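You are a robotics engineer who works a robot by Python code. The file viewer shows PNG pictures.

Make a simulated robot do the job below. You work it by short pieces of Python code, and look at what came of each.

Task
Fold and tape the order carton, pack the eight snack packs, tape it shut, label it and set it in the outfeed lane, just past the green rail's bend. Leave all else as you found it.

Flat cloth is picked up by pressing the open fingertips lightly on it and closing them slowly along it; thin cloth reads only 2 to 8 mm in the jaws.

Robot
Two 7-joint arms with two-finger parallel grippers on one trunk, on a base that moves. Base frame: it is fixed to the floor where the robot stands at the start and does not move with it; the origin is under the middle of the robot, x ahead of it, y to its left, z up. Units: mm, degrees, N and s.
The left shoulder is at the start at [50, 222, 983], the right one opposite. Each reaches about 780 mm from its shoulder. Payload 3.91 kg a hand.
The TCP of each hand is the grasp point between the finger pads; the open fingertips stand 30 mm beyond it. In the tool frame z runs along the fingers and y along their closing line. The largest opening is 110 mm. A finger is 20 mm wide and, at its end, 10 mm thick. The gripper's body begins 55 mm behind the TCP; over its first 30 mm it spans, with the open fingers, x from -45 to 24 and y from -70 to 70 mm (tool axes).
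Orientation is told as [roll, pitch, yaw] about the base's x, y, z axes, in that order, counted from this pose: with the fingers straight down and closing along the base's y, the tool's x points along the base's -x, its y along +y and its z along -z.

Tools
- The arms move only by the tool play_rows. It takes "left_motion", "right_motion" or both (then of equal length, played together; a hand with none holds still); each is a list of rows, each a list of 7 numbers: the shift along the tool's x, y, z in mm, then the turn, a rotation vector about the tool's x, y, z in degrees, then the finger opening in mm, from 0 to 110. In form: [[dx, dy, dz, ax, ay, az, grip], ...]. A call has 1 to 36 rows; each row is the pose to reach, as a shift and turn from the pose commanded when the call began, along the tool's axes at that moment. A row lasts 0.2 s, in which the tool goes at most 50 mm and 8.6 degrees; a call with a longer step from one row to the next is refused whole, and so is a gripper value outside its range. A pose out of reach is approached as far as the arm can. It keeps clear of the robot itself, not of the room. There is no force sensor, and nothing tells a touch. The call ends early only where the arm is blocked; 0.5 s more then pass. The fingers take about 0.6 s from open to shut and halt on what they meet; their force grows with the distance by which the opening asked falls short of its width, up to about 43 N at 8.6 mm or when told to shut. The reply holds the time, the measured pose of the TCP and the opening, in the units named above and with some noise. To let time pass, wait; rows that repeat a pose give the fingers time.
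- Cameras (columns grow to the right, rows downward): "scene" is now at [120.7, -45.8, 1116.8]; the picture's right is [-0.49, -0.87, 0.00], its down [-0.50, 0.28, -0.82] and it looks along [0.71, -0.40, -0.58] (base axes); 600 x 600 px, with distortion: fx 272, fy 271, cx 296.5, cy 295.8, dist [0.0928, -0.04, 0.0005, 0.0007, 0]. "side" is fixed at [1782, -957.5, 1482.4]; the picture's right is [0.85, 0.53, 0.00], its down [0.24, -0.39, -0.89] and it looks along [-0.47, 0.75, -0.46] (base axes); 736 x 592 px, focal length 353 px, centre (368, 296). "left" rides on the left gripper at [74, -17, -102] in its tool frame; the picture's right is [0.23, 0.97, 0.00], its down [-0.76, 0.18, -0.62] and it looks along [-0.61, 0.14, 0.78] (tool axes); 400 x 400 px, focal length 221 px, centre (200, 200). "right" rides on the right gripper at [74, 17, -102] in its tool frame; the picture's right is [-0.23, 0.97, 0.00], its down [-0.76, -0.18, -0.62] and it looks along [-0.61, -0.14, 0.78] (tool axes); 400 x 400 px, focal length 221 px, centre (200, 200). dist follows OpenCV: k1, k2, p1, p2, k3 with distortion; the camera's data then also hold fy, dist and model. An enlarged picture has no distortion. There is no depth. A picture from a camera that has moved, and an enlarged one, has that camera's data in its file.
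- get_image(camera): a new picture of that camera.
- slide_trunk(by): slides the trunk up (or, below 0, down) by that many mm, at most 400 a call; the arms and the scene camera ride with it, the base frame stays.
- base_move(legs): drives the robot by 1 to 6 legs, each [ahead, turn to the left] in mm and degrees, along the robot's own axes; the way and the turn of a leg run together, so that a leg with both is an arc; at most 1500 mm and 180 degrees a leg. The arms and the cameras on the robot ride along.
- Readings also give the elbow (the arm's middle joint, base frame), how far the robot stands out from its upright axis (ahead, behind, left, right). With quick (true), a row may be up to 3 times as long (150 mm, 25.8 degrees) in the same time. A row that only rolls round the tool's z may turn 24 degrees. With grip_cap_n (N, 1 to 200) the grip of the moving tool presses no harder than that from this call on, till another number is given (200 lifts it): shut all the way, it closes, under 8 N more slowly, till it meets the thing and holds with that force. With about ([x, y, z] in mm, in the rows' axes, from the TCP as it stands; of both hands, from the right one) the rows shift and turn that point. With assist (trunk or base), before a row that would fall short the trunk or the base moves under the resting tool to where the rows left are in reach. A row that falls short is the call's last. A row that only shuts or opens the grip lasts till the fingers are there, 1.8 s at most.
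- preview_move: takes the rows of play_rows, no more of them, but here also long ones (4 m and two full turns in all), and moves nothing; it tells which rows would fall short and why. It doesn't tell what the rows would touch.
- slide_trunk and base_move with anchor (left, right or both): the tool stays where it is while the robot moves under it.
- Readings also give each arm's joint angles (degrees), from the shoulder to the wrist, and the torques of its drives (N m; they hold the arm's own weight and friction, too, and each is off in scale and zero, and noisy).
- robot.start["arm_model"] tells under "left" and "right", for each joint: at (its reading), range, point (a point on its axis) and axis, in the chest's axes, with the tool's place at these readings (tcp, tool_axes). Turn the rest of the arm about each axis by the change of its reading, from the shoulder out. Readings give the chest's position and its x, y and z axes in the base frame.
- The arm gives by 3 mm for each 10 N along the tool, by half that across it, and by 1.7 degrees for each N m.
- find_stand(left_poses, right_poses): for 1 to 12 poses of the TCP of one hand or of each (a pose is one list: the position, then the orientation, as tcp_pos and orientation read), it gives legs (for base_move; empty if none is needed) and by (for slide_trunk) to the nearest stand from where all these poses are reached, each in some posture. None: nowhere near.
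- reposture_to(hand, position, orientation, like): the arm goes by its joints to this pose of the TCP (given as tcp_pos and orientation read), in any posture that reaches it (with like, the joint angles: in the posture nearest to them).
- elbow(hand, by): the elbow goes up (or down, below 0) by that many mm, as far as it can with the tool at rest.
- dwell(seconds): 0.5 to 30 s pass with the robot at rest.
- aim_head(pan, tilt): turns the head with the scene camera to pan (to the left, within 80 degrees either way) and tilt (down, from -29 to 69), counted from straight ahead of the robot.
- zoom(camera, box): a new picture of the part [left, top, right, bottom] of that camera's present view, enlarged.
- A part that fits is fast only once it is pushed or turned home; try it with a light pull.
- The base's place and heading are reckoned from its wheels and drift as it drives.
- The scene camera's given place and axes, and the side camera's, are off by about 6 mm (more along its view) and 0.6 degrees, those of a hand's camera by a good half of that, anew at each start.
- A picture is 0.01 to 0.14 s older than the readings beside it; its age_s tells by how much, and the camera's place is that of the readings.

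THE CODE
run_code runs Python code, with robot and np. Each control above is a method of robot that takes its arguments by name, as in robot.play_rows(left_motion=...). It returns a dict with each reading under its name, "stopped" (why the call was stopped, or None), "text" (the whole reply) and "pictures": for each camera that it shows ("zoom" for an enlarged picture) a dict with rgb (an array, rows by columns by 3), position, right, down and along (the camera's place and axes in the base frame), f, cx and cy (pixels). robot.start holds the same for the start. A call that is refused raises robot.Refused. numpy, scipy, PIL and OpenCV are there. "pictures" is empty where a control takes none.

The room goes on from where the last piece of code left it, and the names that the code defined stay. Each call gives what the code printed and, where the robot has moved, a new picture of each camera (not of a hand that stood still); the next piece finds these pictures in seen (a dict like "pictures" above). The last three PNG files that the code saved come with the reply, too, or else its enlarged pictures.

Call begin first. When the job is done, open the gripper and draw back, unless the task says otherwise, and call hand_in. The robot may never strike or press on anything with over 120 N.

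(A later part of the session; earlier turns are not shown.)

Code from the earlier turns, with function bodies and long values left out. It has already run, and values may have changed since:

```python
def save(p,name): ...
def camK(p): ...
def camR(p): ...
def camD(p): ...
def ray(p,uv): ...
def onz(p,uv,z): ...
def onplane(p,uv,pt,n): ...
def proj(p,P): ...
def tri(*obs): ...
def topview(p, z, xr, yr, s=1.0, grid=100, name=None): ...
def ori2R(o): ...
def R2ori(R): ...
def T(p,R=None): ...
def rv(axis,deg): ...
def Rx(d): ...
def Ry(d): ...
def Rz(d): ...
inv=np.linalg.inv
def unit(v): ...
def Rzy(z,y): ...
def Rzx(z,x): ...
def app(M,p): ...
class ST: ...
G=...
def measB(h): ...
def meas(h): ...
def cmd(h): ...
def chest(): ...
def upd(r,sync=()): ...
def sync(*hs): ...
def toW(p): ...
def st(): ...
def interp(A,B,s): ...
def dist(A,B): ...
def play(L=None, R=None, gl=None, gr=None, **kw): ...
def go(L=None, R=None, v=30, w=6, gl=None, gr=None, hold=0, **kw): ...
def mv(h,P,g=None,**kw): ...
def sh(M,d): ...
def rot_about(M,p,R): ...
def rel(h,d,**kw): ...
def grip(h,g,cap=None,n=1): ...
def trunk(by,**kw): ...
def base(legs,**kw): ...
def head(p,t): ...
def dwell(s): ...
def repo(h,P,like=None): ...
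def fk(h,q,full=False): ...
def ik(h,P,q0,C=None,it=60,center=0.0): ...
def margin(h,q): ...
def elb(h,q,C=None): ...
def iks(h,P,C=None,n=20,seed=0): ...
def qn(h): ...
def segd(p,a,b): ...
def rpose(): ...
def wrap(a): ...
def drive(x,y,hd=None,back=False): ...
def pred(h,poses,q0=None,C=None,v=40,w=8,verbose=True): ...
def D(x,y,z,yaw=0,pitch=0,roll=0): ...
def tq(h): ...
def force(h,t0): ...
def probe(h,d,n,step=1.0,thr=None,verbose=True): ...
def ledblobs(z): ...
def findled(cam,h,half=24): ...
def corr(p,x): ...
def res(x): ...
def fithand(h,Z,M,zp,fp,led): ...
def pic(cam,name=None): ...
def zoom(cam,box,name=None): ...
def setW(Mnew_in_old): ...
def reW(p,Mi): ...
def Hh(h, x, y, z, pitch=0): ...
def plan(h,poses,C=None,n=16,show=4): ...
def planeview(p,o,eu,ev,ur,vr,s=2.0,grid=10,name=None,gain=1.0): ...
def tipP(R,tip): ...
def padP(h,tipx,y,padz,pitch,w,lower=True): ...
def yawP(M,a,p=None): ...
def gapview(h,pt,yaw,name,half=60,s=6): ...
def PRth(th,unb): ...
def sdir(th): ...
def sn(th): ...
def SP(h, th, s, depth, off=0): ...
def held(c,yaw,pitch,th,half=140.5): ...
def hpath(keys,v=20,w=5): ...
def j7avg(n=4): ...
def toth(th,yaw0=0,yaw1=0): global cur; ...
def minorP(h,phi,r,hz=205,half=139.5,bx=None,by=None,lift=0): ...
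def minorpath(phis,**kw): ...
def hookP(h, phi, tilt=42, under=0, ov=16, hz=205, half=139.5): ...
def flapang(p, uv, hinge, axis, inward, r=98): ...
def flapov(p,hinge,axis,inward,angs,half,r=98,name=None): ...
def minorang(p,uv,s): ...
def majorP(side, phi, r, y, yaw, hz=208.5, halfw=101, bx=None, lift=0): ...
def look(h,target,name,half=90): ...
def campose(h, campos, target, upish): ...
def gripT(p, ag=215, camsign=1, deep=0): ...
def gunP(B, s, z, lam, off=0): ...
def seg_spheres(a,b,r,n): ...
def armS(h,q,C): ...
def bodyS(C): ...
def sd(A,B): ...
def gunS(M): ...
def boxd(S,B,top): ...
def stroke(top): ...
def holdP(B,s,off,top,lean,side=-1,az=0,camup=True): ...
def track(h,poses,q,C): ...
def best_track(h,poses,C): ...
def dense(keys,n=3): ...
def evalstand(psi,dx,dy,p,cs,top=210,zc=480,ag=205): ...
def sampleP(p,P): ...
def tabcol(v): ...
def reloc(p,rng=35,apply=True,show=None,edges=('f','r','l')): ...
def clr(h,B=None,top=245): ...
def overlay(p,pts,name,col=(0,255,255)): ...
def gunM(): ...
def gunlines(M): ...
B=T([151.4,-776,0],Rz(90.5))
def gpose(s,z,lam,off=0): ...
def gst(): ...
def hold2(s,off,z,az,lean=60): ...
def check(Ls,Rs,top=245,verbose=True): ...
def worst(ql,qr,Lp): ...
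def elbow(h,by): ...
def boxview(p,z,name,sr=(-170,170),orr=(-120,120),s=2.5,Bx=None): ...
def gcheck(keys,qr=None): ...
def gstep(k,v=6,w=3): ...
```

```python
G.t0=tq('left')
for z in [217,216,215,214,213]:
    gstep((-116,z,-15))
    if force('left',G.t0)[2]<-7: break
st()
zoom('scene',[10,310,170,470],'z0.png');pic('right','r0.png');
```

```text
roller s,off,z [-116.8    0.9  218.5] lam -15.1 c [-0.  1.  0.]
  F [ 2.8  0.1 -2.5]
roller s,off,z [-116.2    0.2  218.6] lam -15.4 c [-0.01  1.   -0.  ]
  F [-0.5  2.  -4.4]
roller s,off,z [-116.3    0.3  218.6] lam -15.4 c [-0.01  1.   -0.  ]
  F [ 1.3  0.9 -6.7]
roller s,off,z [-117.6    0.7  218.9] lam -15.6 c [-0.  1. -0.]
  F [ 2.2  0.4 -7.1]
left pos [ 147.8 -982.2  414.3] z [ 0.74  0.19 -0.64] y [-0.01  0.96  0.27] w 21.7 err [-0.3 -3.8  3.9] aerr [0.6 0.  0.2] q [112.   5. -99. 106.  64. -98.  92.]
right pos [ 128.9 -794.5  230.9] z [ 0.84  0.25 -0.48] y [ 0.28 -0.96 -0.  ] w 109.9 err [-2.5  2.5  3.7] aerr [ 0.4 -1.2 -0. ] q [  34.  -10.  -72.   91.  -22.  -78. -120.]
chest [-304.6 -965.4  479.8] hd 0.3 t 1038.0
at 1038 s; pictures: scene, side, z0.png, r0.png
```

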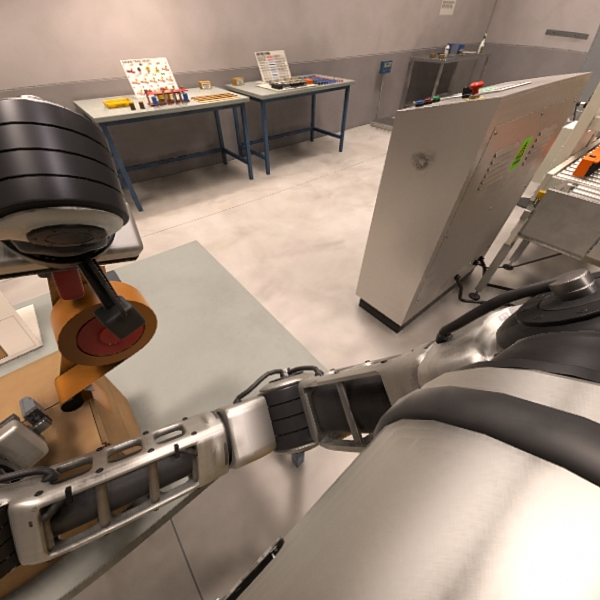

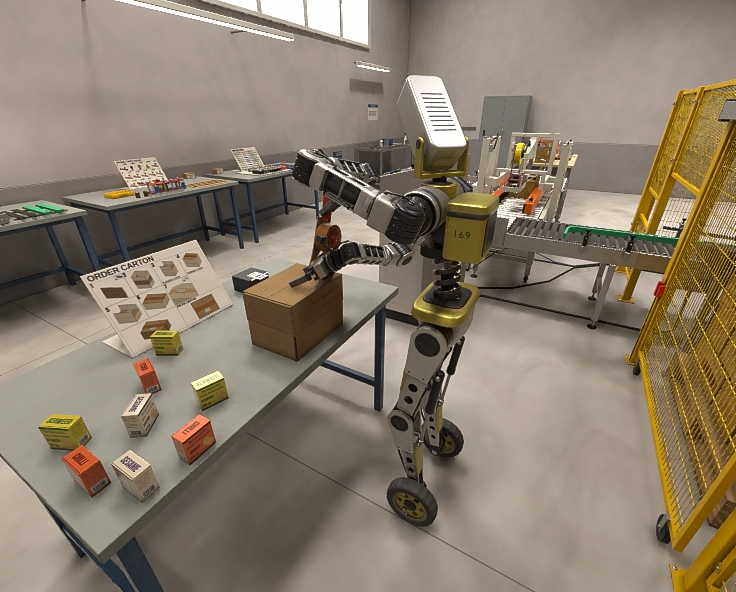

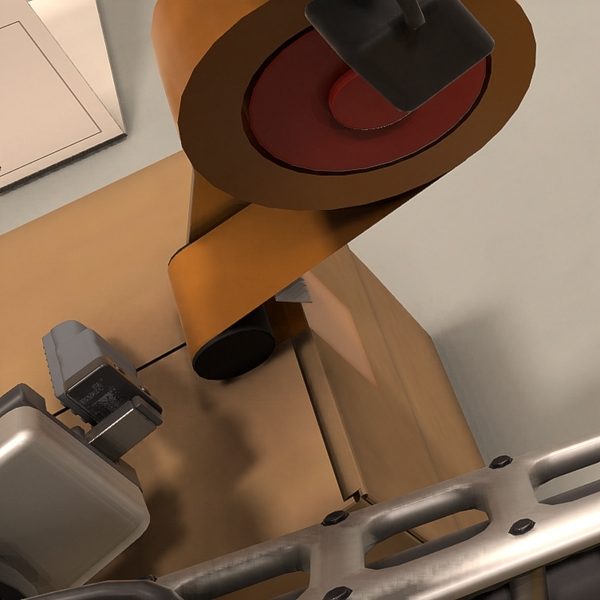

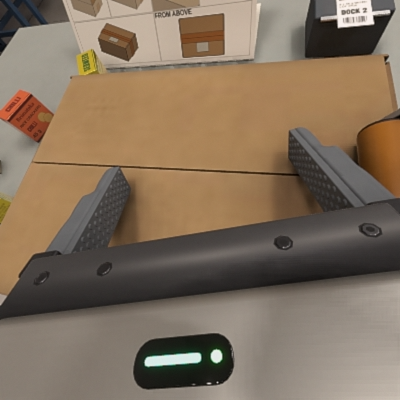

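```python
gstep((-108,213.5,-13));gstep((-102,213.5,-12))
zoom('scene',[10,310,170,470],'z0.png')
keys=[(-100,214,-12),(-80,214,-5),(-50,214,5),(-20,214,18),(20,214,35),(80,214,45),(140,214,55),(156,200,62),(156,140,62),(156,140,30)]
for (s,off,az,lean) in [(-15,70,0,60),(-60,70,0,60),(-60,72,0,68)]:
    P=hold2(s,off,204,az,lean)
    qr,w,m=pred('right',[sh(cmd('right'),[0,0,20]),sh(P,[0,0,20]),P],verbose=False)
    print((s,off,az,lean),qr.round(0),'err %.1f m %.0f'%(w,m))
    gcheck(keys,qr)
```

```text
roller s,off,z [-106.9   -1.2  218. ] lam -13.8 c [-0.  1. -0.]
  F [ 2.7  1.  -8.6]
roller s,off,z [-101.1   -0.8  218.8] lam -12.8 c [ 0.    1.   -0.01]
  F [ 0.1  0.6 -8.1]
(-15, 70, 0, 60) [  36.  -18.  -85.   88.  -26. -102. -102.] err 0.0 m 4
(-100, 214, -12) err 0 m 18 (74, 'gun', 'tip', array([-100.,   13.,  214.]), array([-15.,  74., 218.])) body 136 [111.  13. -97. 113.  62. -97.  93.]
(-80, 214, -5) err 0 m 19 (59, 'gun', 'tip', array([-80.,  13., 214.]), array([-15.,  74., 218.])) body 135 [107.  26. -92. 121.  58. -95.  92.]
(-50, 214, 5) err 0 m 14 (40, 'gun', 'tip', array([-50.,  13., 214.]), array([-15.,  74., 218.])) body 159 [ 97.  44. -80. 130.  56. -90.  86.]
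(-20, 214, 18) err 0 m 11 (31, 'gun', 'tip', array([-20.,  13., 214.]), array([-15.,  74., 218.])) body 199 [ 84.  67. -68. 133.  61. -72.  77.]
(20, 214, 35) err 0 m 12 (40, 'gun', 'tip', array([ 20.,  13., 214.]), array([-15.,  74., 218.])) body 252 [ 74.  92. -68. 126.  84. -39.  55.]
(80, 214, 45) err 0 m 22 (83, 'gun', 'tip', array([ 80.,  13., 214.]), array([-15.,  74., 218.])) body 300 [ 74.  99. -76. 110. 128. -32.  11.]
(140, 214, 55) err 0 m 14 (103, 'up', 'wrist', array([ 37., 406., 479.]), array([-15., 256., 323.])) body 358 [ 114.   99. -118.   88.  150.  -47.  -12.]
(156, 200, 62) err 1 m 0 (103, 'up', 'wrist', array([ 37., 406., 479.]), array([-15., 256., 323.])) body 386 [ 136.   96. -147.   76.  164.  -54.  -24.]
(156, 140, 62) err 14 m 0 (103, 'up', 'wrist', array([ 37., 406., 479.]), array([-15., 256., 323.])) body 386 [ 127.   94. -147.   75.  164.  -50.  -38.]
(156, 140, 30) err 0 m 6 (103, 'up', 'wrist', array([ 37., 406., 479.]), array([-15., 256., 323.])) body 300 [ 143.  105. -139.  110.   96.  -45.   18.]
(-60, 70, 0, 60) [  24.  -12.  -76.   99.  -38.  -98. -114.] err 0.0 m 10
(-100, 214, -12) err 0 m 18 (43, 'gun', 'tip', array([-100.,   13.,  214.]), array([-60.,  74., 218.])) body 136 [111.  13. -97. 113.  62. -97.  93.]
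(-80, 214, -5) err 0 m 19 (34, 'gun', 'tip', array([-80.,  13., 214.]), array([-60.,  74., 218.])) body 135 [107.  26. -92. 121.  58. -95.  92.]
(-50, 214, 5) err 0 m 14 (32, 'gun', 'tip', array([-50.,  13., 214.]), array([-60.,  74., 218.])) body 159 [ 97.  44. -80. 130.  56. -90.  86.]
(-20, 214, 18) err 0 m 11 (43, 'gun', 'tip', array([-20.,  13., 214.]), array([-60.,  74., 218.])) body 199 [ 84.  67. -68. 133.  61. -72.  77.]
(20, 214, 35) err 0 m 12 (70, 'gun', 'tip', array([ 20.,  13., 214.]), array([-60.,  74., 218.])) body 252 [ 74.  92. -68. 126.  84. -39.  55.]
(80, 214, 45) err 0 m 22 (118, 'up', 'wrist', array([ 37., 406., 479.]), array([-60., 256., 323.])) body 300 [ 74.  99. -76. 110. 128. -32.  11.]
(140, 214, 55) err 0 m 14 (118, 'up', 'wrist', array([ 37., 406., 479.]), array([-60., 256., 323.])) body 358 [ 114.   99. -118.   88.  150.  -47.  -12.]
(156, 200, 62) err 1 m 0 (118, 'up', 'wrist', array([ 37., 406., 479.]), array([-60., 256., 323.])) body 386 [ 136.   96. -147.   76.  164.  -54.  -24.]
(156, 140, 62) err 14 m 0 (118, 'up', 'wrist', array([ 37., 406., 479.]), array([-60., 256., 323.])) body 386 [ 127.   94. -147.   75.  164.  -50.  -38.]
(156, 140, 30) err 0 m 6 (118, 'up', 'wrist', array([ 37., 406., 479.]), array([-60., 256., 323.])) body 300 [ 143.  105. -139.  110.   96.  -45.   18.]
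(-60, 72, 0, 68) [  22.  -10.  -80.   98.  -47.  -95. -110.] err 0.0 m 12
(-100, 214, -12) err 0 m 18 (46, 'gun', 'tip', array([-100.,   13.,  214.]), array([-60.,  78., 217.])) body 136 [111.  13. -97. 113.  62. -97.  93.]
(-80, 214, -5) err 0 m 19 (38, 'gun', 'tip', array([-80.,  13., 214.]), array([-60.,  78., 217.])) body 135 [107.  26. -92. 121.  58. -95.  92.]
(-50, 214, 5) err 0 m 14 (35, 'gun', 'tip', array([-50.,  13., 214.]), array([-60.,  78., 217.])) body 159 [ 97.  44. -80. 130.  56. -90.  86.]
(-20, 214, 18) err 0 m 11 (46, 'gun', 'tip', array([-20.,  13., 214.]), array([-60.,  78., 217.])) body 199 [ 84.  67. -68. 133.  61. -72.  77.]
(20, 214, 35) err 0 m 12 (73, 'gun', 'tip', array([ 20.,  13., 214.]), array([-60.,  78., 217.])) body 252 [ 74.  92. -68. 126.  84. -39.  55.]
(80, 214, 45) err 0 m 22 (124, 'gun', 'tip', array([ 80.,  13., 214.]), array([-60.,  78., 217.])) body 300 [ 74.  99. -76. 110. 128. -32.  11.]
(140, 214, 55) err 0 m 14 (127, 'up', 'wrist', array([ 37., 406., 479.]), array([-60., 272., 296.])) body 358 [ 114.   99. -118.   88.  150.  -47.  -12.]
(156, 200, 62) err 1 m 0 (127, 'up', 'wrist', array([ 37., 406., 479.]), array([-60., 272., 296.])) body 386 [ 136.   96. -147.   76.  164.  -54.  -24.]
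(156, 140, 62) err 14 m 0 (127, 'up', 'wrist', array([ 37., 406., 479.]), array([-60., 272., 296.])) body 386 [ 127.   94. -147.   75.  164.  -50.  -38.]
(156, 140, 30) err 0 m 6 (127, 'up', 'wrist', array([ 37., 406., 479.]), array([-60., 272., 296.])) body 300 [ 143.  105. -139.  110.   96.  -45.   18.]
at 1040 s; pictures: scene, left, side, z0.png
```

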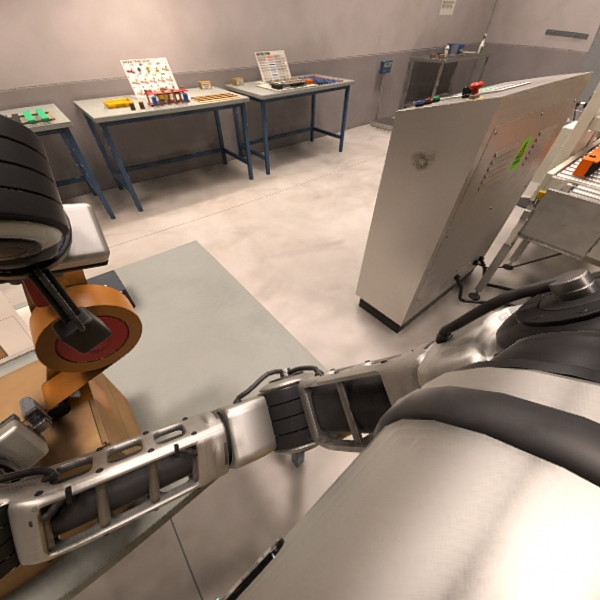

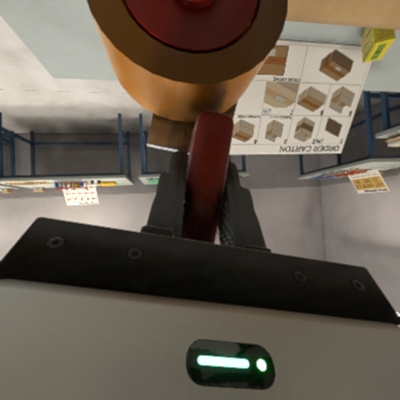

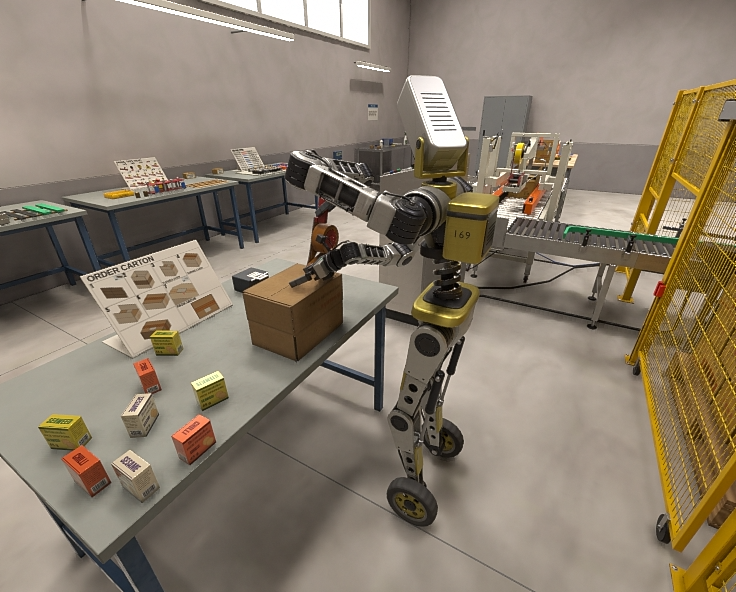

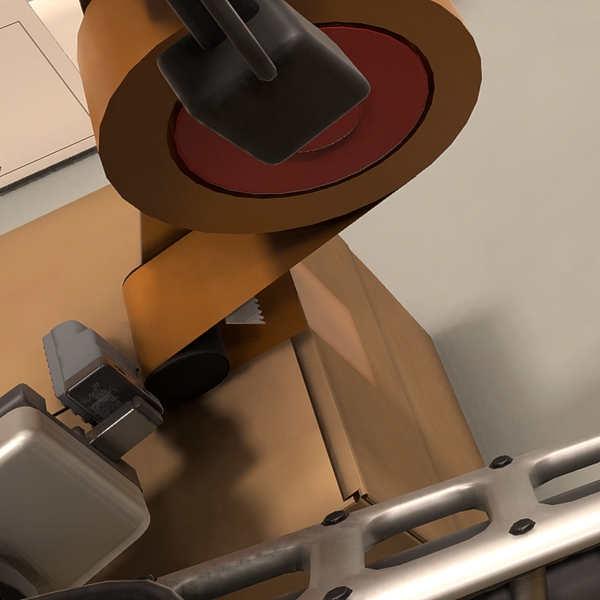

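```python
gstep((-102,212,-12))
G.tr_before=tq('right')
mv('right',sh(cmd('right'),[0,0,18]),v=10)
P=hold2(-45,68,204,0,62)
mv('right',sh(P,[0,0,18]),v=20,w=5)
G.tr0=tq('right')
pic('right','r0.png')
mv('right',sh(P,[0,0,6]),v=8)
G.tr0=tq('right')
for dz in [4,2,0,-2]:
    mv('right',sh(P,[0,0,dz]),v=8);print(dz,meas('right')[:3,3].round(1),force('right',G.tr0).round(1))
    if force('right',G.tr0)[2]<-11: break
gst();head(0,48);st()
```

```text
roller s,off,z [-100.9    0.1  218.8] lam -12.9 c [-0.  1. -0.]
  F [  1.5   0.1 -10.6]
4 [  61.6 -820.3  230.3] [ 1.1  1.4 -2.2]
2 [  61.7 -820.8  230.1] [-2.  -0.7 -5.3]
0 [  61.3 -820.6  229.9] [ -1.3   0.5 -10. ]
-2 [  61.2 -820.7  229.7] [  0.7   1.  -13.6]
roller s,off,z [-100.1    0.1  218.1] lam -13.0 c [-0.    1.   -0.01]
left pos [ 146.9 -956.2  417.2] z [ 0.75  0.16 -0.65] y [-0.01  0.97  0.23] w 21.7 err [-1.1 -2.1  4.6] aerr [ 1.1 -0.3 -0. ] q [112.  11. -98. 112.  62. -97.  93.]
right pos [  61.2 -820.7  229.7] z [ 0.89  0.01 -0.45] y [ 0.01 -1.   -0.  ] w 109.9 err [-0.8  1.1  4.8] aerr [ 0.1 -1.4 -0. ] q [  29.  -13.  -81.   95.  -36. -100. -108.]
chest [-305.  -964.8  479.7] hd 0.3 t 1046.9
at 1047 s; pictures: scene, right, side, r0.png
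```

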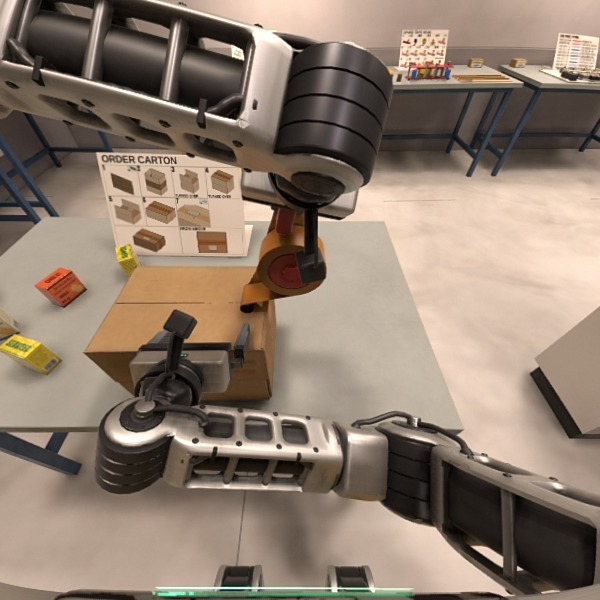

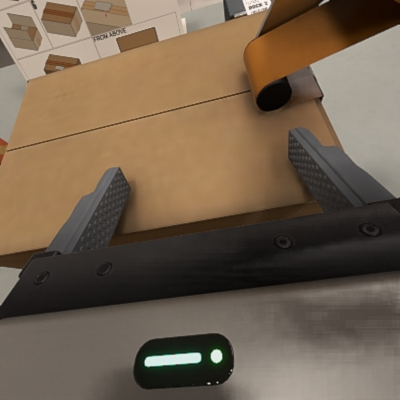

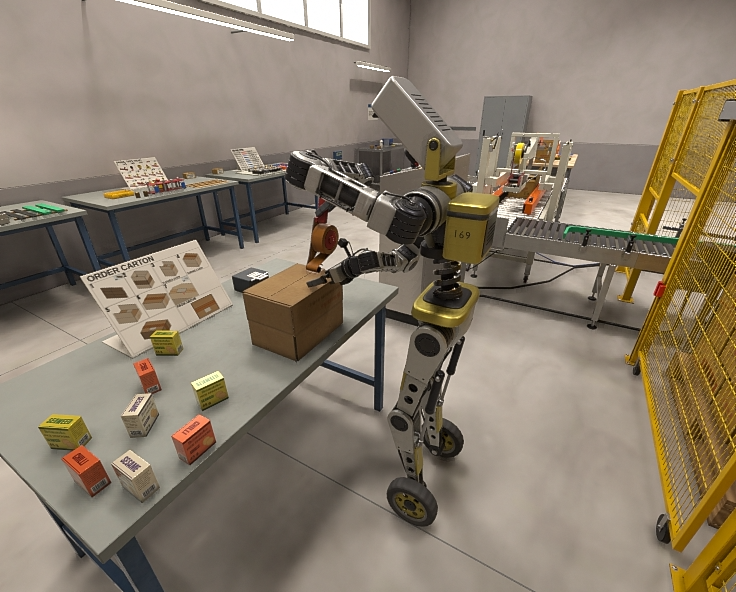

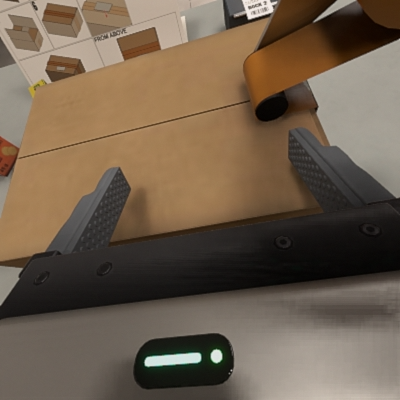

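```python
G.t0=tq('left')
for k in [(-80,213.5,-5),(-50,214,5),(-20,214,18),(20,212.5,33)]:
    gstep(k,v=8,w=3);print(qn('left').round(0))
zoom('scene',[60,200,330,470],'z0.png');st()
```

```text
roller s,off,z [-80.5   0.2 218.9] lam -5.3 c [-0.    1.   -0.01]
  F [ 0.9 -1.  -0.4]
[112.  24. -96. 121.  61. -92.  94.]
roller s,off,z [-52.6  -0.1 219. ] lam 5.1 c [-0.01  1.   -0.  ]
  F [ 2.5 -4.3 -2.4]
[111.  44. -94. 129.  60. -82.  91.]
roller s,off,z [-24.4   0.2 219. ] lam 18.5 c [-0.  1. -0.]
  F [ 7.1 -4.5 -5.2]
[107.  68. -91. 133.  63. -65.  82.]
roller s,off,z [ 13.   -1.1 219.6] lam 34.4 c [-0.01  1.   -0.  ]
  F [ 5.7 -3.4 -6.5]
[100.  90. -92. 128.  80. -41.  60.]
left pos [ 145.  -670.3  413. ] z [ 0.75 -0.36 -0.55] y [-0.01  0.83 -0.56] w 21.7 err [-0.4 -2.3  4.9] aerr [-1.4 -0.3  0.4] q [100.  90. -92. 128.  80. -41.  60.]
right pos [  61.3 -820.7  229.7] z [ 0.89  0.01 -0.45] y [ 0.01 -1.   -0.  ] w 109.9 err [-0.7  1.1  4.8] aerr [ 0.1 -1.4 -0. ] q [  29.  -13.  -81.   95.  -36. -100. -108.]
chest [-305.  -964.   478.7] hd 0.3 t 1055.6
at 1056 s; pictures: scene, left, side, z0.png
```

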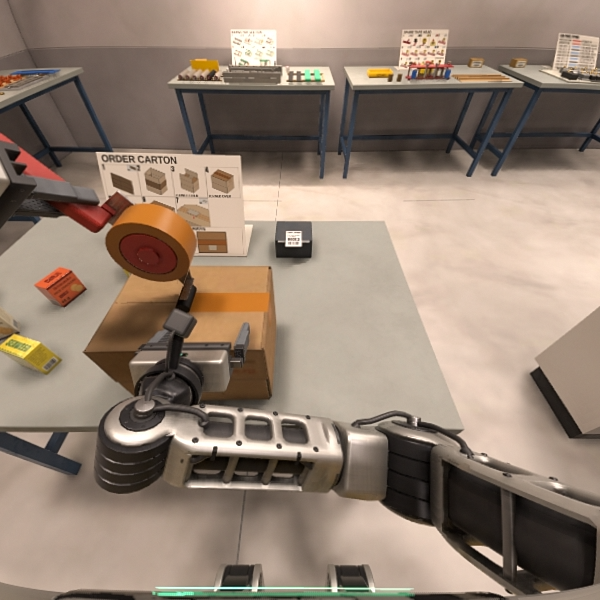

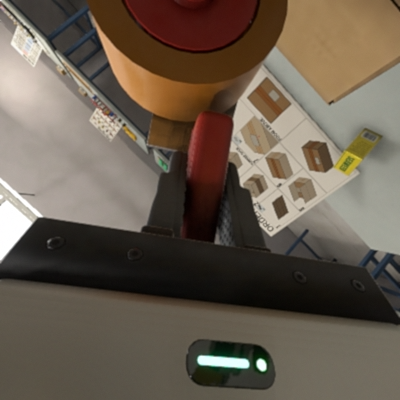

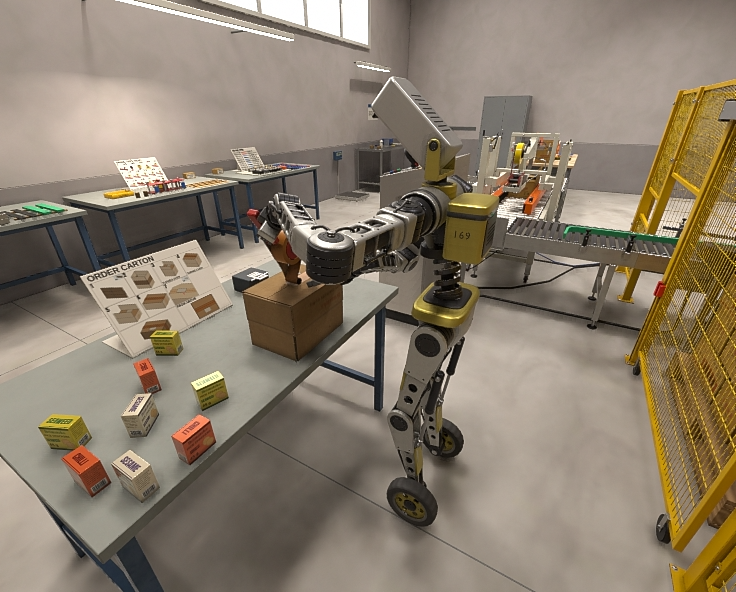

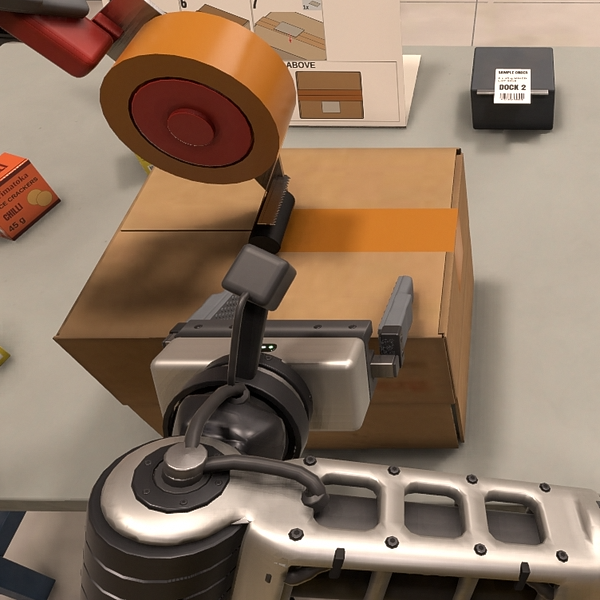

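```python
gcheck([(60,212,40),(100,211,45),(140,211,50),(156,200,54),(156,170,54),(156,134,54),(158,134,41),(162,134,30)])
p=pic('scene');boxview(p,206,'bv.png')
print(G.am['left'] if hasattr(G,'am') else [j['range'] for j in robot.start['arm_model']['left']['joints']])
```

```text
(60, 212, 40) err 0 m 21 (90, 'gun', 'tip', array([ 60.,  13., 212.]), array([-43.,  73., 222.])) body 279 [ 98.  97. -94. 117. 104. -35.  32.]
(100, 211, 45) err 0 m 32 (114, 'up', 'wrist', array([ 38., 407., 479.]), array([-43., 261., 316.])) body 310 [ 99.  99. -99. 107. 126. -37.  10.]
(140, 211, 50) err 0 m 23 (114, 'up', 'wrist', array([ 38., 407., 479.]), array([-43., 261., 316.])) body 345 [ 108.   99. -110.   94.  141.  -45.   -6.]
(156, 200, 54) err 0 m 14 (114, 'up', 'wrist', array([ 38., 407., 479.]), array([-43., 261., 316.])) body 365 [ 122.   98. -126.   85.  150.  -49.  -15.]
(156, 170, 54) err 0 m 8 (114, 'up', 'wrist', array([ 38., 407., 479.]), array([-43., 261., 316.])) body 368 [ 124.   98. -135.   84.  156.  -47.  -22.]
(156, 134, 54) err 2 m 0 (114, 'up', 'wrist', array([ 38., 407., 479.]), array([-43., 261., 316.])) body 372 [ 129.   96. -147.   82.  164.  -44.  -32.]
(158, 134, 41) err 0 m 7 (114, 'up', 'wrist', array([ 38., 407., 479.]), array([-43., 261., 316.])) body 334 [ 132.  102. -137.   97.  126.  -40.   -5.]
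(162, 134, 30) err 0 m 11 (114, 'up', 'wrist', array([ 38., 407., 479.]), array([-43., 261., 316.])) body 304 [ 138.  104. -136.  109.   99.  -42.   15.]
Traceback (most recent call last):
  File "code123", line 3, in <module>
    print(G.am['left'] if hasattr(G,'am') else [j['range'] for j in robot.start['arm_model']['left']['joints']])
                                                                    ~~~~~~~~~~~~~~~~~~~~~~~~~~~~~~~~^^^^^^^^^^
KeyError: 'joints'
at 1056 s; pictures: bv.png
```

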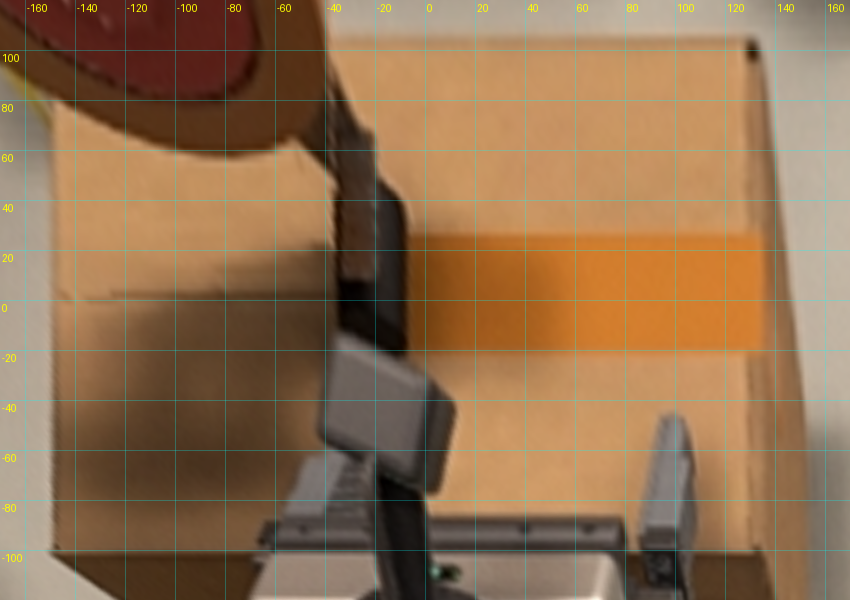

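```python
for k in [(60,211.5,40),(100,211,45),(140,210.5,50),(152,210.5,52)]:
    gstep(k,v=8,w=3);print(qn('left').round(0))
head(20,48)
zoom('scene',[100,180,370,450],'z0.png');st()
```

```text
roller s,off,z [ 52.7  -1.4 218.9] lam 41.6 c [-0.01  1.   -0.  ]
  F [ 5.9 -3.5 -6.9]
[ 97.  97. -94. 118. 106. -35.  33.]
roller s,off,z [ 91.7   0.1 219.8] lam 46.7 c [-0.  1. -0.]
  F [ 5.9 -2.9 -5.8]
[ 98. 100. -98. 107. 128. -37.  10.]
roller s,off,z [133.4   0.8 220.1] lam 52.0 c [-0.  1. -0.]
  F [11.2 -4.2 -8.4]
[ 102.  100. -104.   94.  145.  -44.   -7.]
roller s,off,z [147.2   1.2 218.3] lam 53.5 c [-0.01  1.    0.  ]
  F [ 9.3 -5.8 -8.5]
[ 102.   99. -106.   89.  149.  -47.  -11.]
left pos [ 141.7 -475.7  370.7] z [ 0.75 -0.51 -0.41] y [-0.02  0.61 -0.79] w 21.7 err [-2.1  1.4  3.9] aerr [-0.2  0.2  0.6] q [ 102.   99. -105.   89.  148.  -47.  -10.]
right pos [  61.9 -819.4  229.1] z [ 0.89  0.01 -0.45] y [ 0.01 -1.   -0.  ] w 109.9 err [-0.1  2.3  4.2] aerr [ 0.1 -1.4 -0.1] q [  30.  -13.  -81.   95.  -36. -100. -108.]
chest [-304.1 -963.1  474.7] hd 0.3 t 1063.7
at 1064 s; pictures: scene, left, side, z0.png
```

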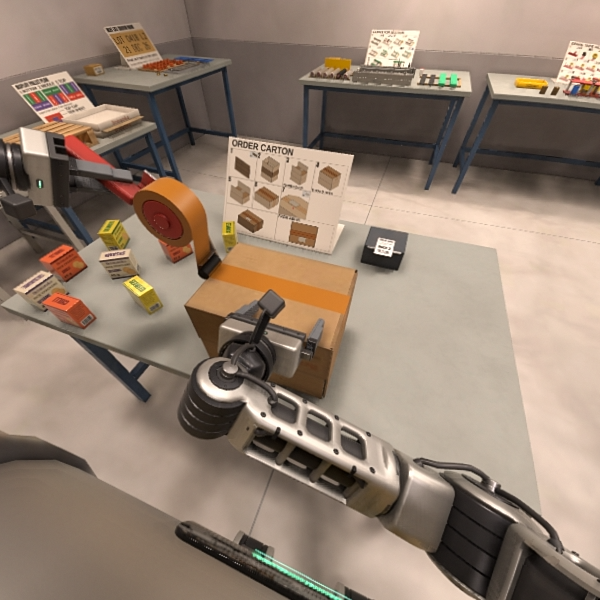

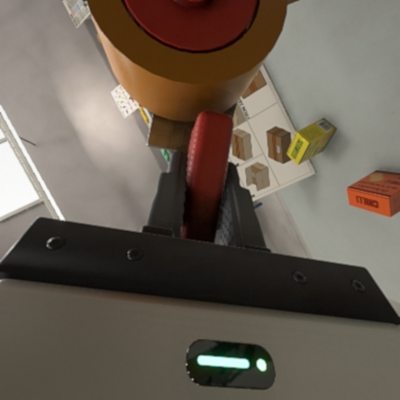

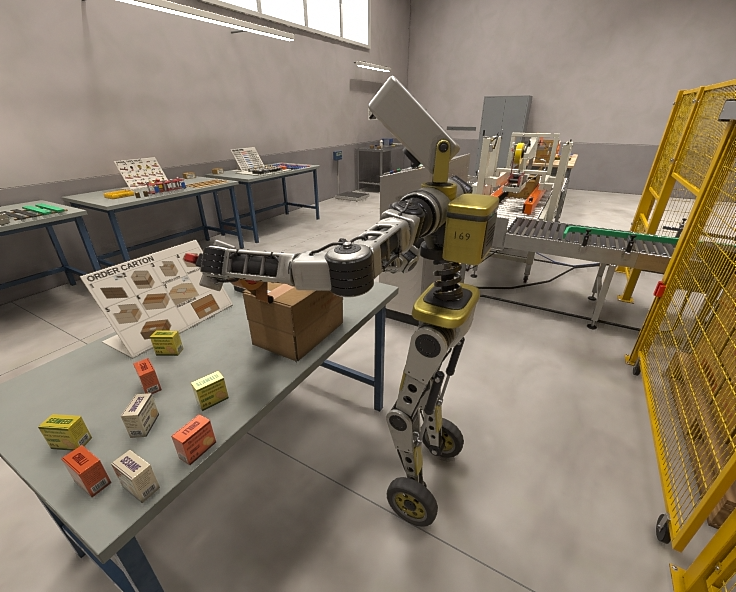

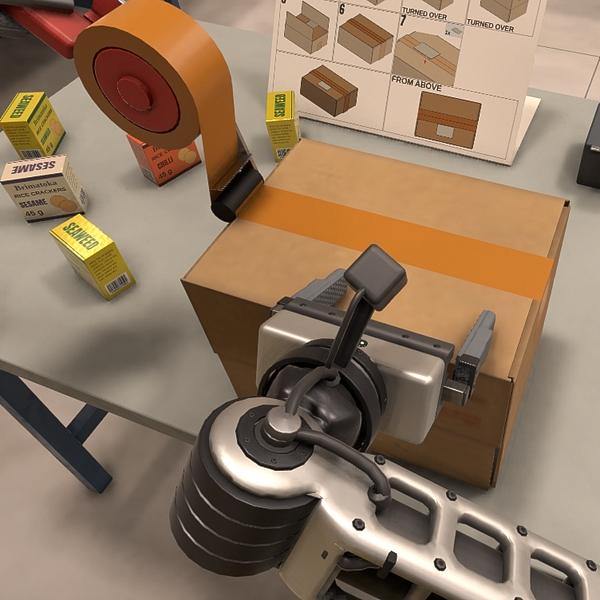

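```python
for k in [(156,208,53),(158,202,54),(157,194,54),(156,185,54)]:
    gstep(k,v=4,w=3);print(qn('left').round(0))
zoom('scene',[100,180,370,450],'z0.png');zoom('side',[220,240,380,370],'z1.png');st()
```

```text
roller s,off,z [154.6   0.4 214.8] lam 53.8 c [-0.01  1.   -0.  ]
  F [10.9 -8.2 -8.5]
[ 102.   98. -107.   87.  152.  -48.  -14.]
roller s,off,z [155.1   0.6 214.3] lam 55.9 c [-0.01  1.   -0.  ]
  F [ 12.4  -9.6 -14.8]
[ 102.   98. -109.   85.  156.  -49.  -16.]
roller s,off,z [155.7   0.2 212.8] lam 56.6 c [-0.01  1.   -0.01]
  F [ 12.8 -16.7 -23.6]
[ 102.   98. -110.   84.  158.  -49.  -18.]
roller s,off,z [151.1  -4.8 208.2] lam 57.8 c [-0.02  1.   -0.02]
  F [ 10.  -15.5 -25.3]
[ 102.   97. -112.   84.  162.  -48.  -21.]
left pos [ 142.1 -463.1  348.7] z [ 0.77 -0.54 -0.34] y [ 0.    0.53 -0.85] w 22.6 err [-1.6  4.6 12.6] aerr [-3.8 -1.3  1.2] q [ 102.   97. -112.   84.  162.  -48.  -21.]
right pos [  61.3 -819.2  230. ] z [ 0.89  0.01 -0.45] y [ 0.01 -1.   -0.  ] w 109.9 err [-0.7  2.6  5.1] aerr [ 0.1 -1.5 -0.1] q [  30.  -13.  -81.   95.  -36. -100. -108.]
chest [-304.9 -964.3  476.4] hd 0.3 t 1067.3
at 1067 s; pictures: scene, left, side, z0.png, z1.png
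```

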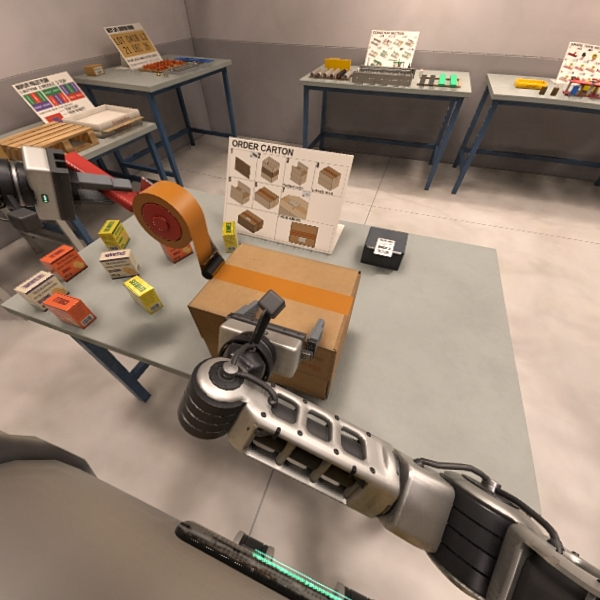

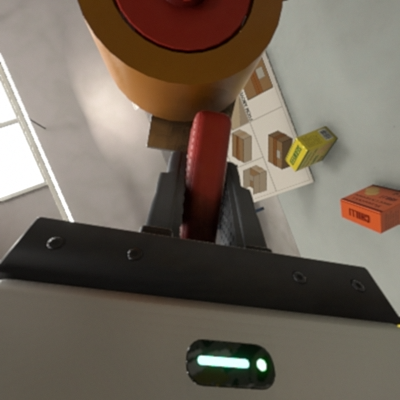

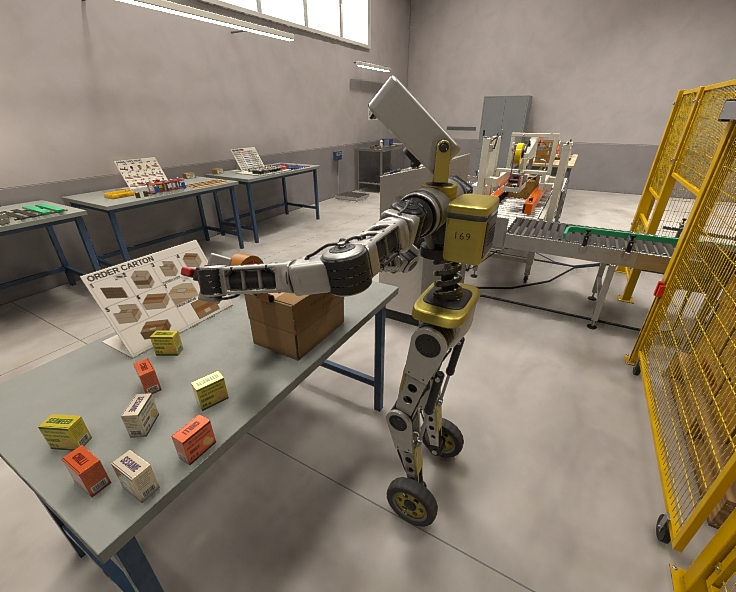

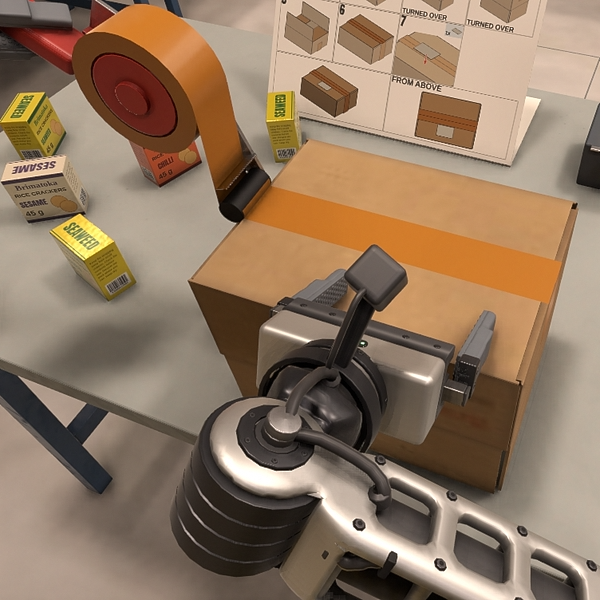

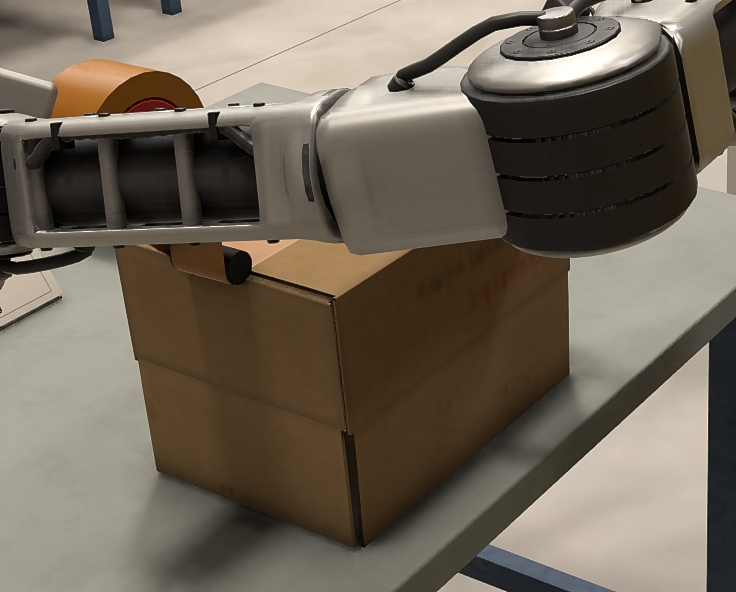

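```python
for k in [(154,198,54),(156,205,54),(160,206,54)]:
    gstep(k,v=4,w=3);print(qn('left').round(0))
p=pic('scene');boxview(p,206,'bv.png');pic('left','l0.png');zoom('side',[220,240,380,370],'z1.png');st()
```

```text
roller s,off,z [151.7  -4.4 209.6] lam 55.8 c [-0.02  1.   -0.01]
  F [  9.7  -8.8 -12.6]
[ 101.   98. -109.   86.  156.  -47.  -17.]
roller s,off,z [154.9   0.8 203.7] lam 53.7 c [-0.  1.  0.]
  F [ 6.4 -4.2  2. ]
[ 101.   98. -108.   86.  153.  -48.  -16.]
roller s,off,z [157.8   0.4 207.2] lam 54.0 c [-0.  1.  0.]
  F [ 5.3 -3.8  0.5]
[ 101.   98. -108.   86.  154.  -48.  -16.]
left pos [ 143.4 -465.9  358.3] z [ 0.75 -0.53 -0.4 ] y [-0.01  0.59 -0.81] w 22.0 err [-0.3 -2.2  1.2] aerr [-0.   0.2  0.1] q [ 101.   98. -108.   86.  154.  -48.  -16.]
right pos [  62.  -819.8  230.6] z [ 0.89  0.01 -0.45] y [ 0.01 -1.   -0.  ] w 109.9 err [0.  1.9 5.7] aerr [ 0.1 -1.4 -0.1] q [  30.  -13.  -81.   95.  -36. -100. -108.]
chest [-303.3 -964.6  475.5] hd 0.3 t 1071.2
at 1071 s; pictures: scene, left, side, bv.png, l0.png, z1.png
```

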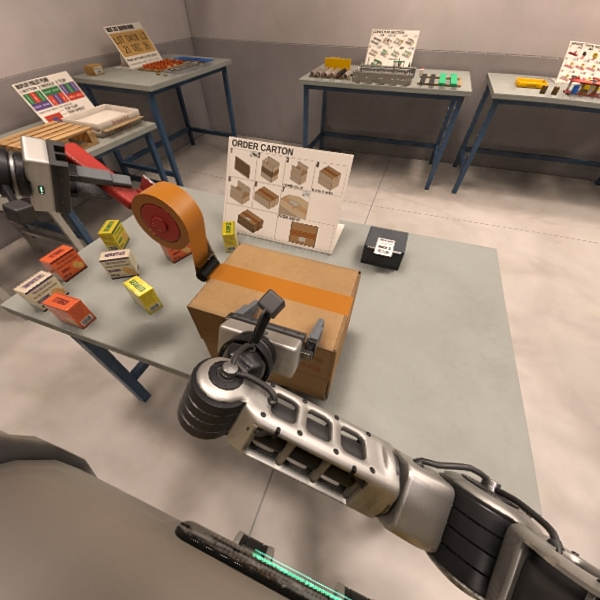

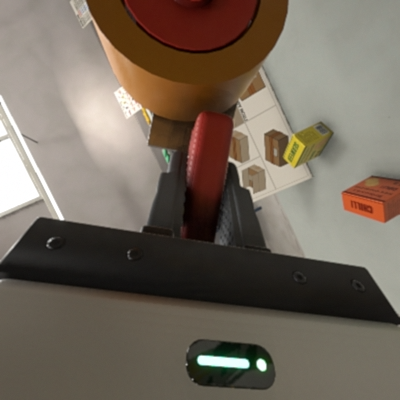

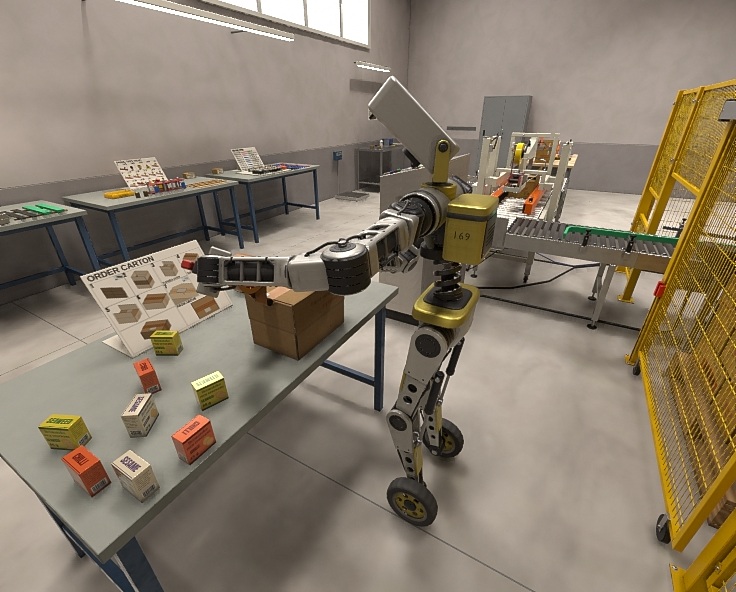

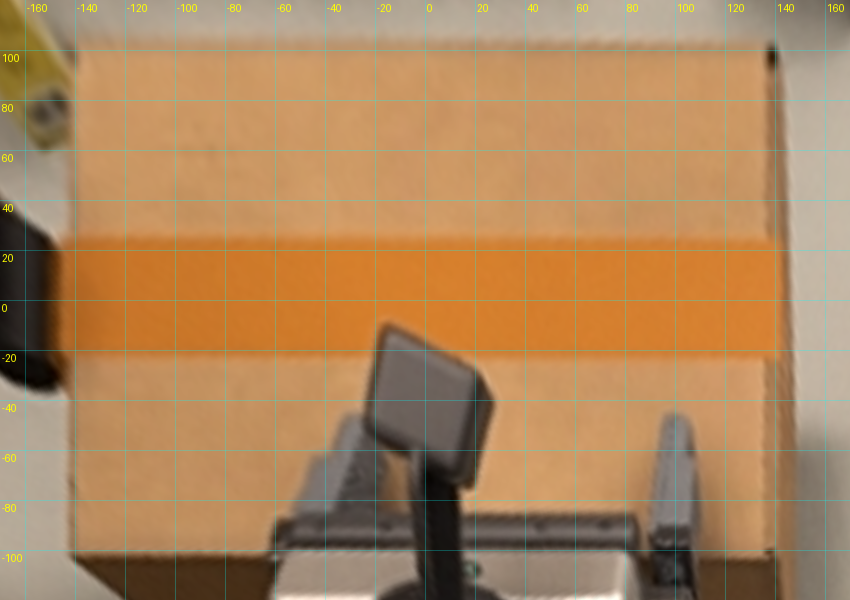

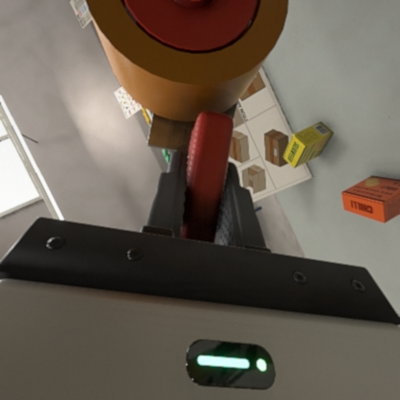

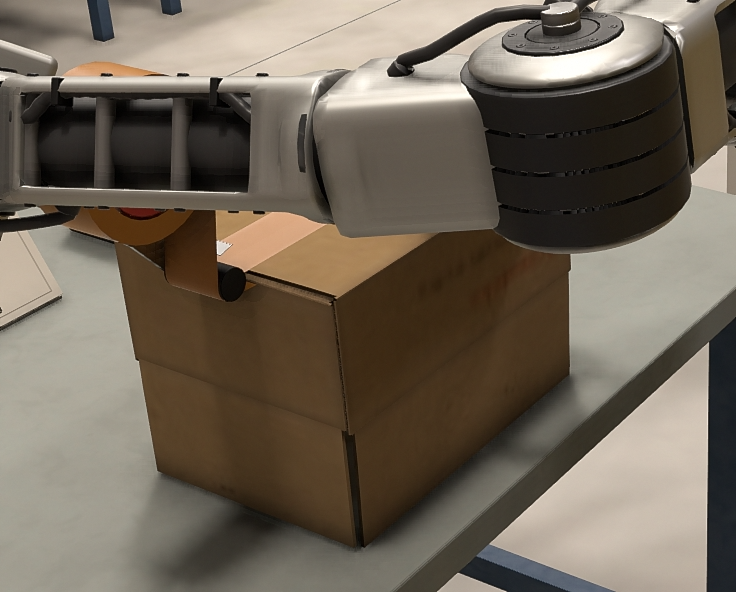

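```python
gstep((159,196,54),v=4)
G.t0=tq('left')
for k in [(155,195,54),(152,195,54),(150,195,54)]:
    gstep(k,v=4,w=3)
zoom('side',[220,240,380,370],'z1.png');st()
```

```text
roller s,off,z [157.2   0.3 195.3] lam 54.0 c [-0.  1.  0.]
  F [ 8.  -4.7  0.6]
roller s,off,z [153.9   0.7 194.5] lam 53.7 c [-0.  1.  0.]
  F [-2.8 -2.3  0.5]
roller s,off,z [153.4   1.7 192.7] lam 53.0 c [-0.01  1.    0.  ]
  F [-5.6 -4.1  0.7]
roller s,off,z [153.1   0.3 192.2] lam 52.7 c [-0.  1.  0.]
  F [-4.2 -4.4  0. ]
left pos [ 143.1 -474.2  346.8] z [ 0.75 -0.52 -0.41] y [-0.01  0.61 -0.79] w 22.0 err [-0.6 -0.5  0.7] aerr [1.3 0.  0.2] q [ 100.   98. -108.   88.  153.  -46.  -17.]
right pos [  62.  -819.5  230.6] z [ 0.89  0.01 -0.45] y [ 0.01 -1.   -0.  ] w 109.9 err [0.  2.2 5.7] aerr [ 0.1 -1.4 -0.1] q [  30.  -13.  -81.   95.  -36. -100. -108.]
chest [-303.3 -964.1  475.6] hd 0.3 t 1073.7
at 1074 s; pictures: scene, left, side, z1.png
```

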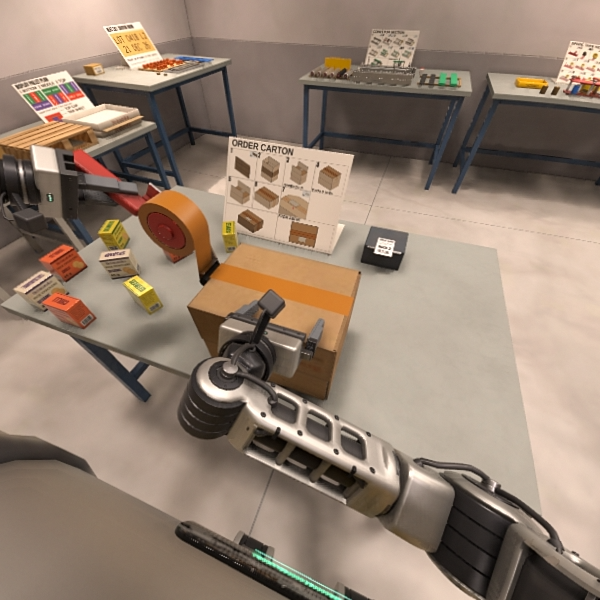

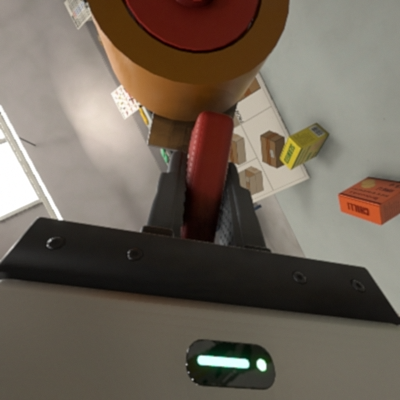

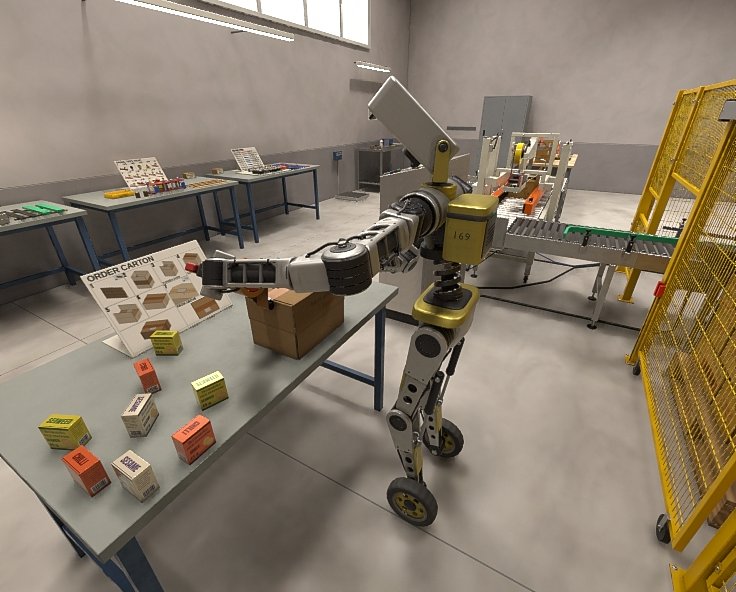

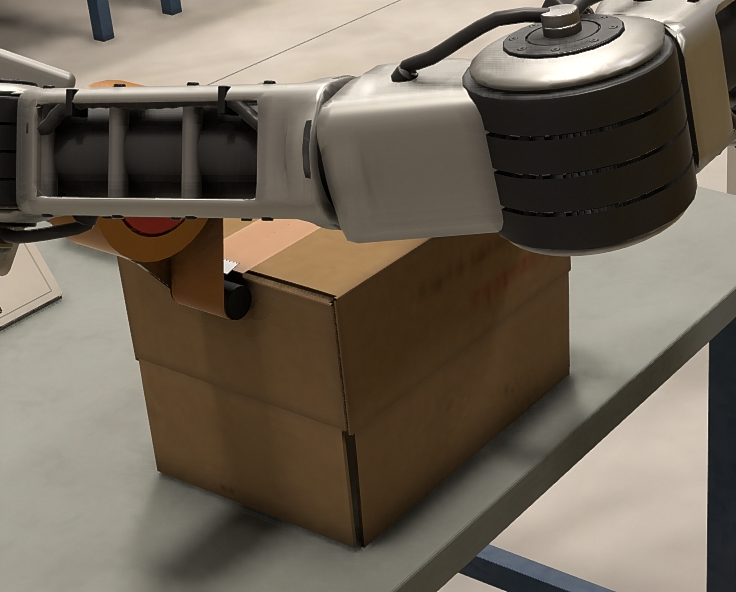

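```python
for k in [(149.5,180,55),(149.5,165,55),(149.5,150,55),(149.5,136,55)]:
    gstep(k,v=4,w=3);print(qn('left').round(0))
    if (inv(B)@gunM())[0,3]<150.5: break
zoom('side',[220,240,380,370],'z1.png');zoom('scene',[100,180,300,380],'z0.png');st()
```

```text
roller s,off,z [154.   -1.  176.8] lam 53.6 c [-0.01  1.    0.  ]
  F [-4.  -4.4  0.6]
[  99.   97. -111.   86.  158.  -44.  -22.]
roller s,off,z [152.9  -1.7 162.7] lam 53.8 c [-0.01  1.   -0.  ]
  F [-3.  -4.2 -0.1]
[  98.   96. -114.   86.  162.  -44.  -26.]
roller s,off,z [153.9  -1.6 146.6] lam 53.7 c [-0.01  1.    0.  ]
  F [ 3.6 -6.3 -1.8]
[ 113.   96. -129.   84.  163.  -43.  -29.]
roller s,off,z [154.1  -0.7 133.7] lam 53.7 c [-0.01  1.    0.  ]
  F [12.8 -8.6 -4.5]
[ 127.   96. -144.   83.  163.  -43.  -30.]
left pos [ 143.8 -470.4  285.5] z [ 0.75 -0.53 -0.4 ] y [-0.01  0.59 -0.81] w 22.0 err [0.  1.2 1.1] aerr [1.3 0.2 0.4] q [ 127.   96. -144.   83.  163.  -43.  -30.]
right pos [  61.9 -819.4  230.6] z [ 0.89  0.01 -0.45] y [ 0.01 -1.   -0.  ] w 109.9 err [-0.1  2.3  5.7] aerr [ 0.1 -1.4 -0.1] q [  30.  -13.  -81.   95.  -36. -100. -108.]
chest [-303.3 -964.1  475.6] hd 0.3 t 1078.6
at 1079 s; pictures: scene, left, side, z1.png, z0.png
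```

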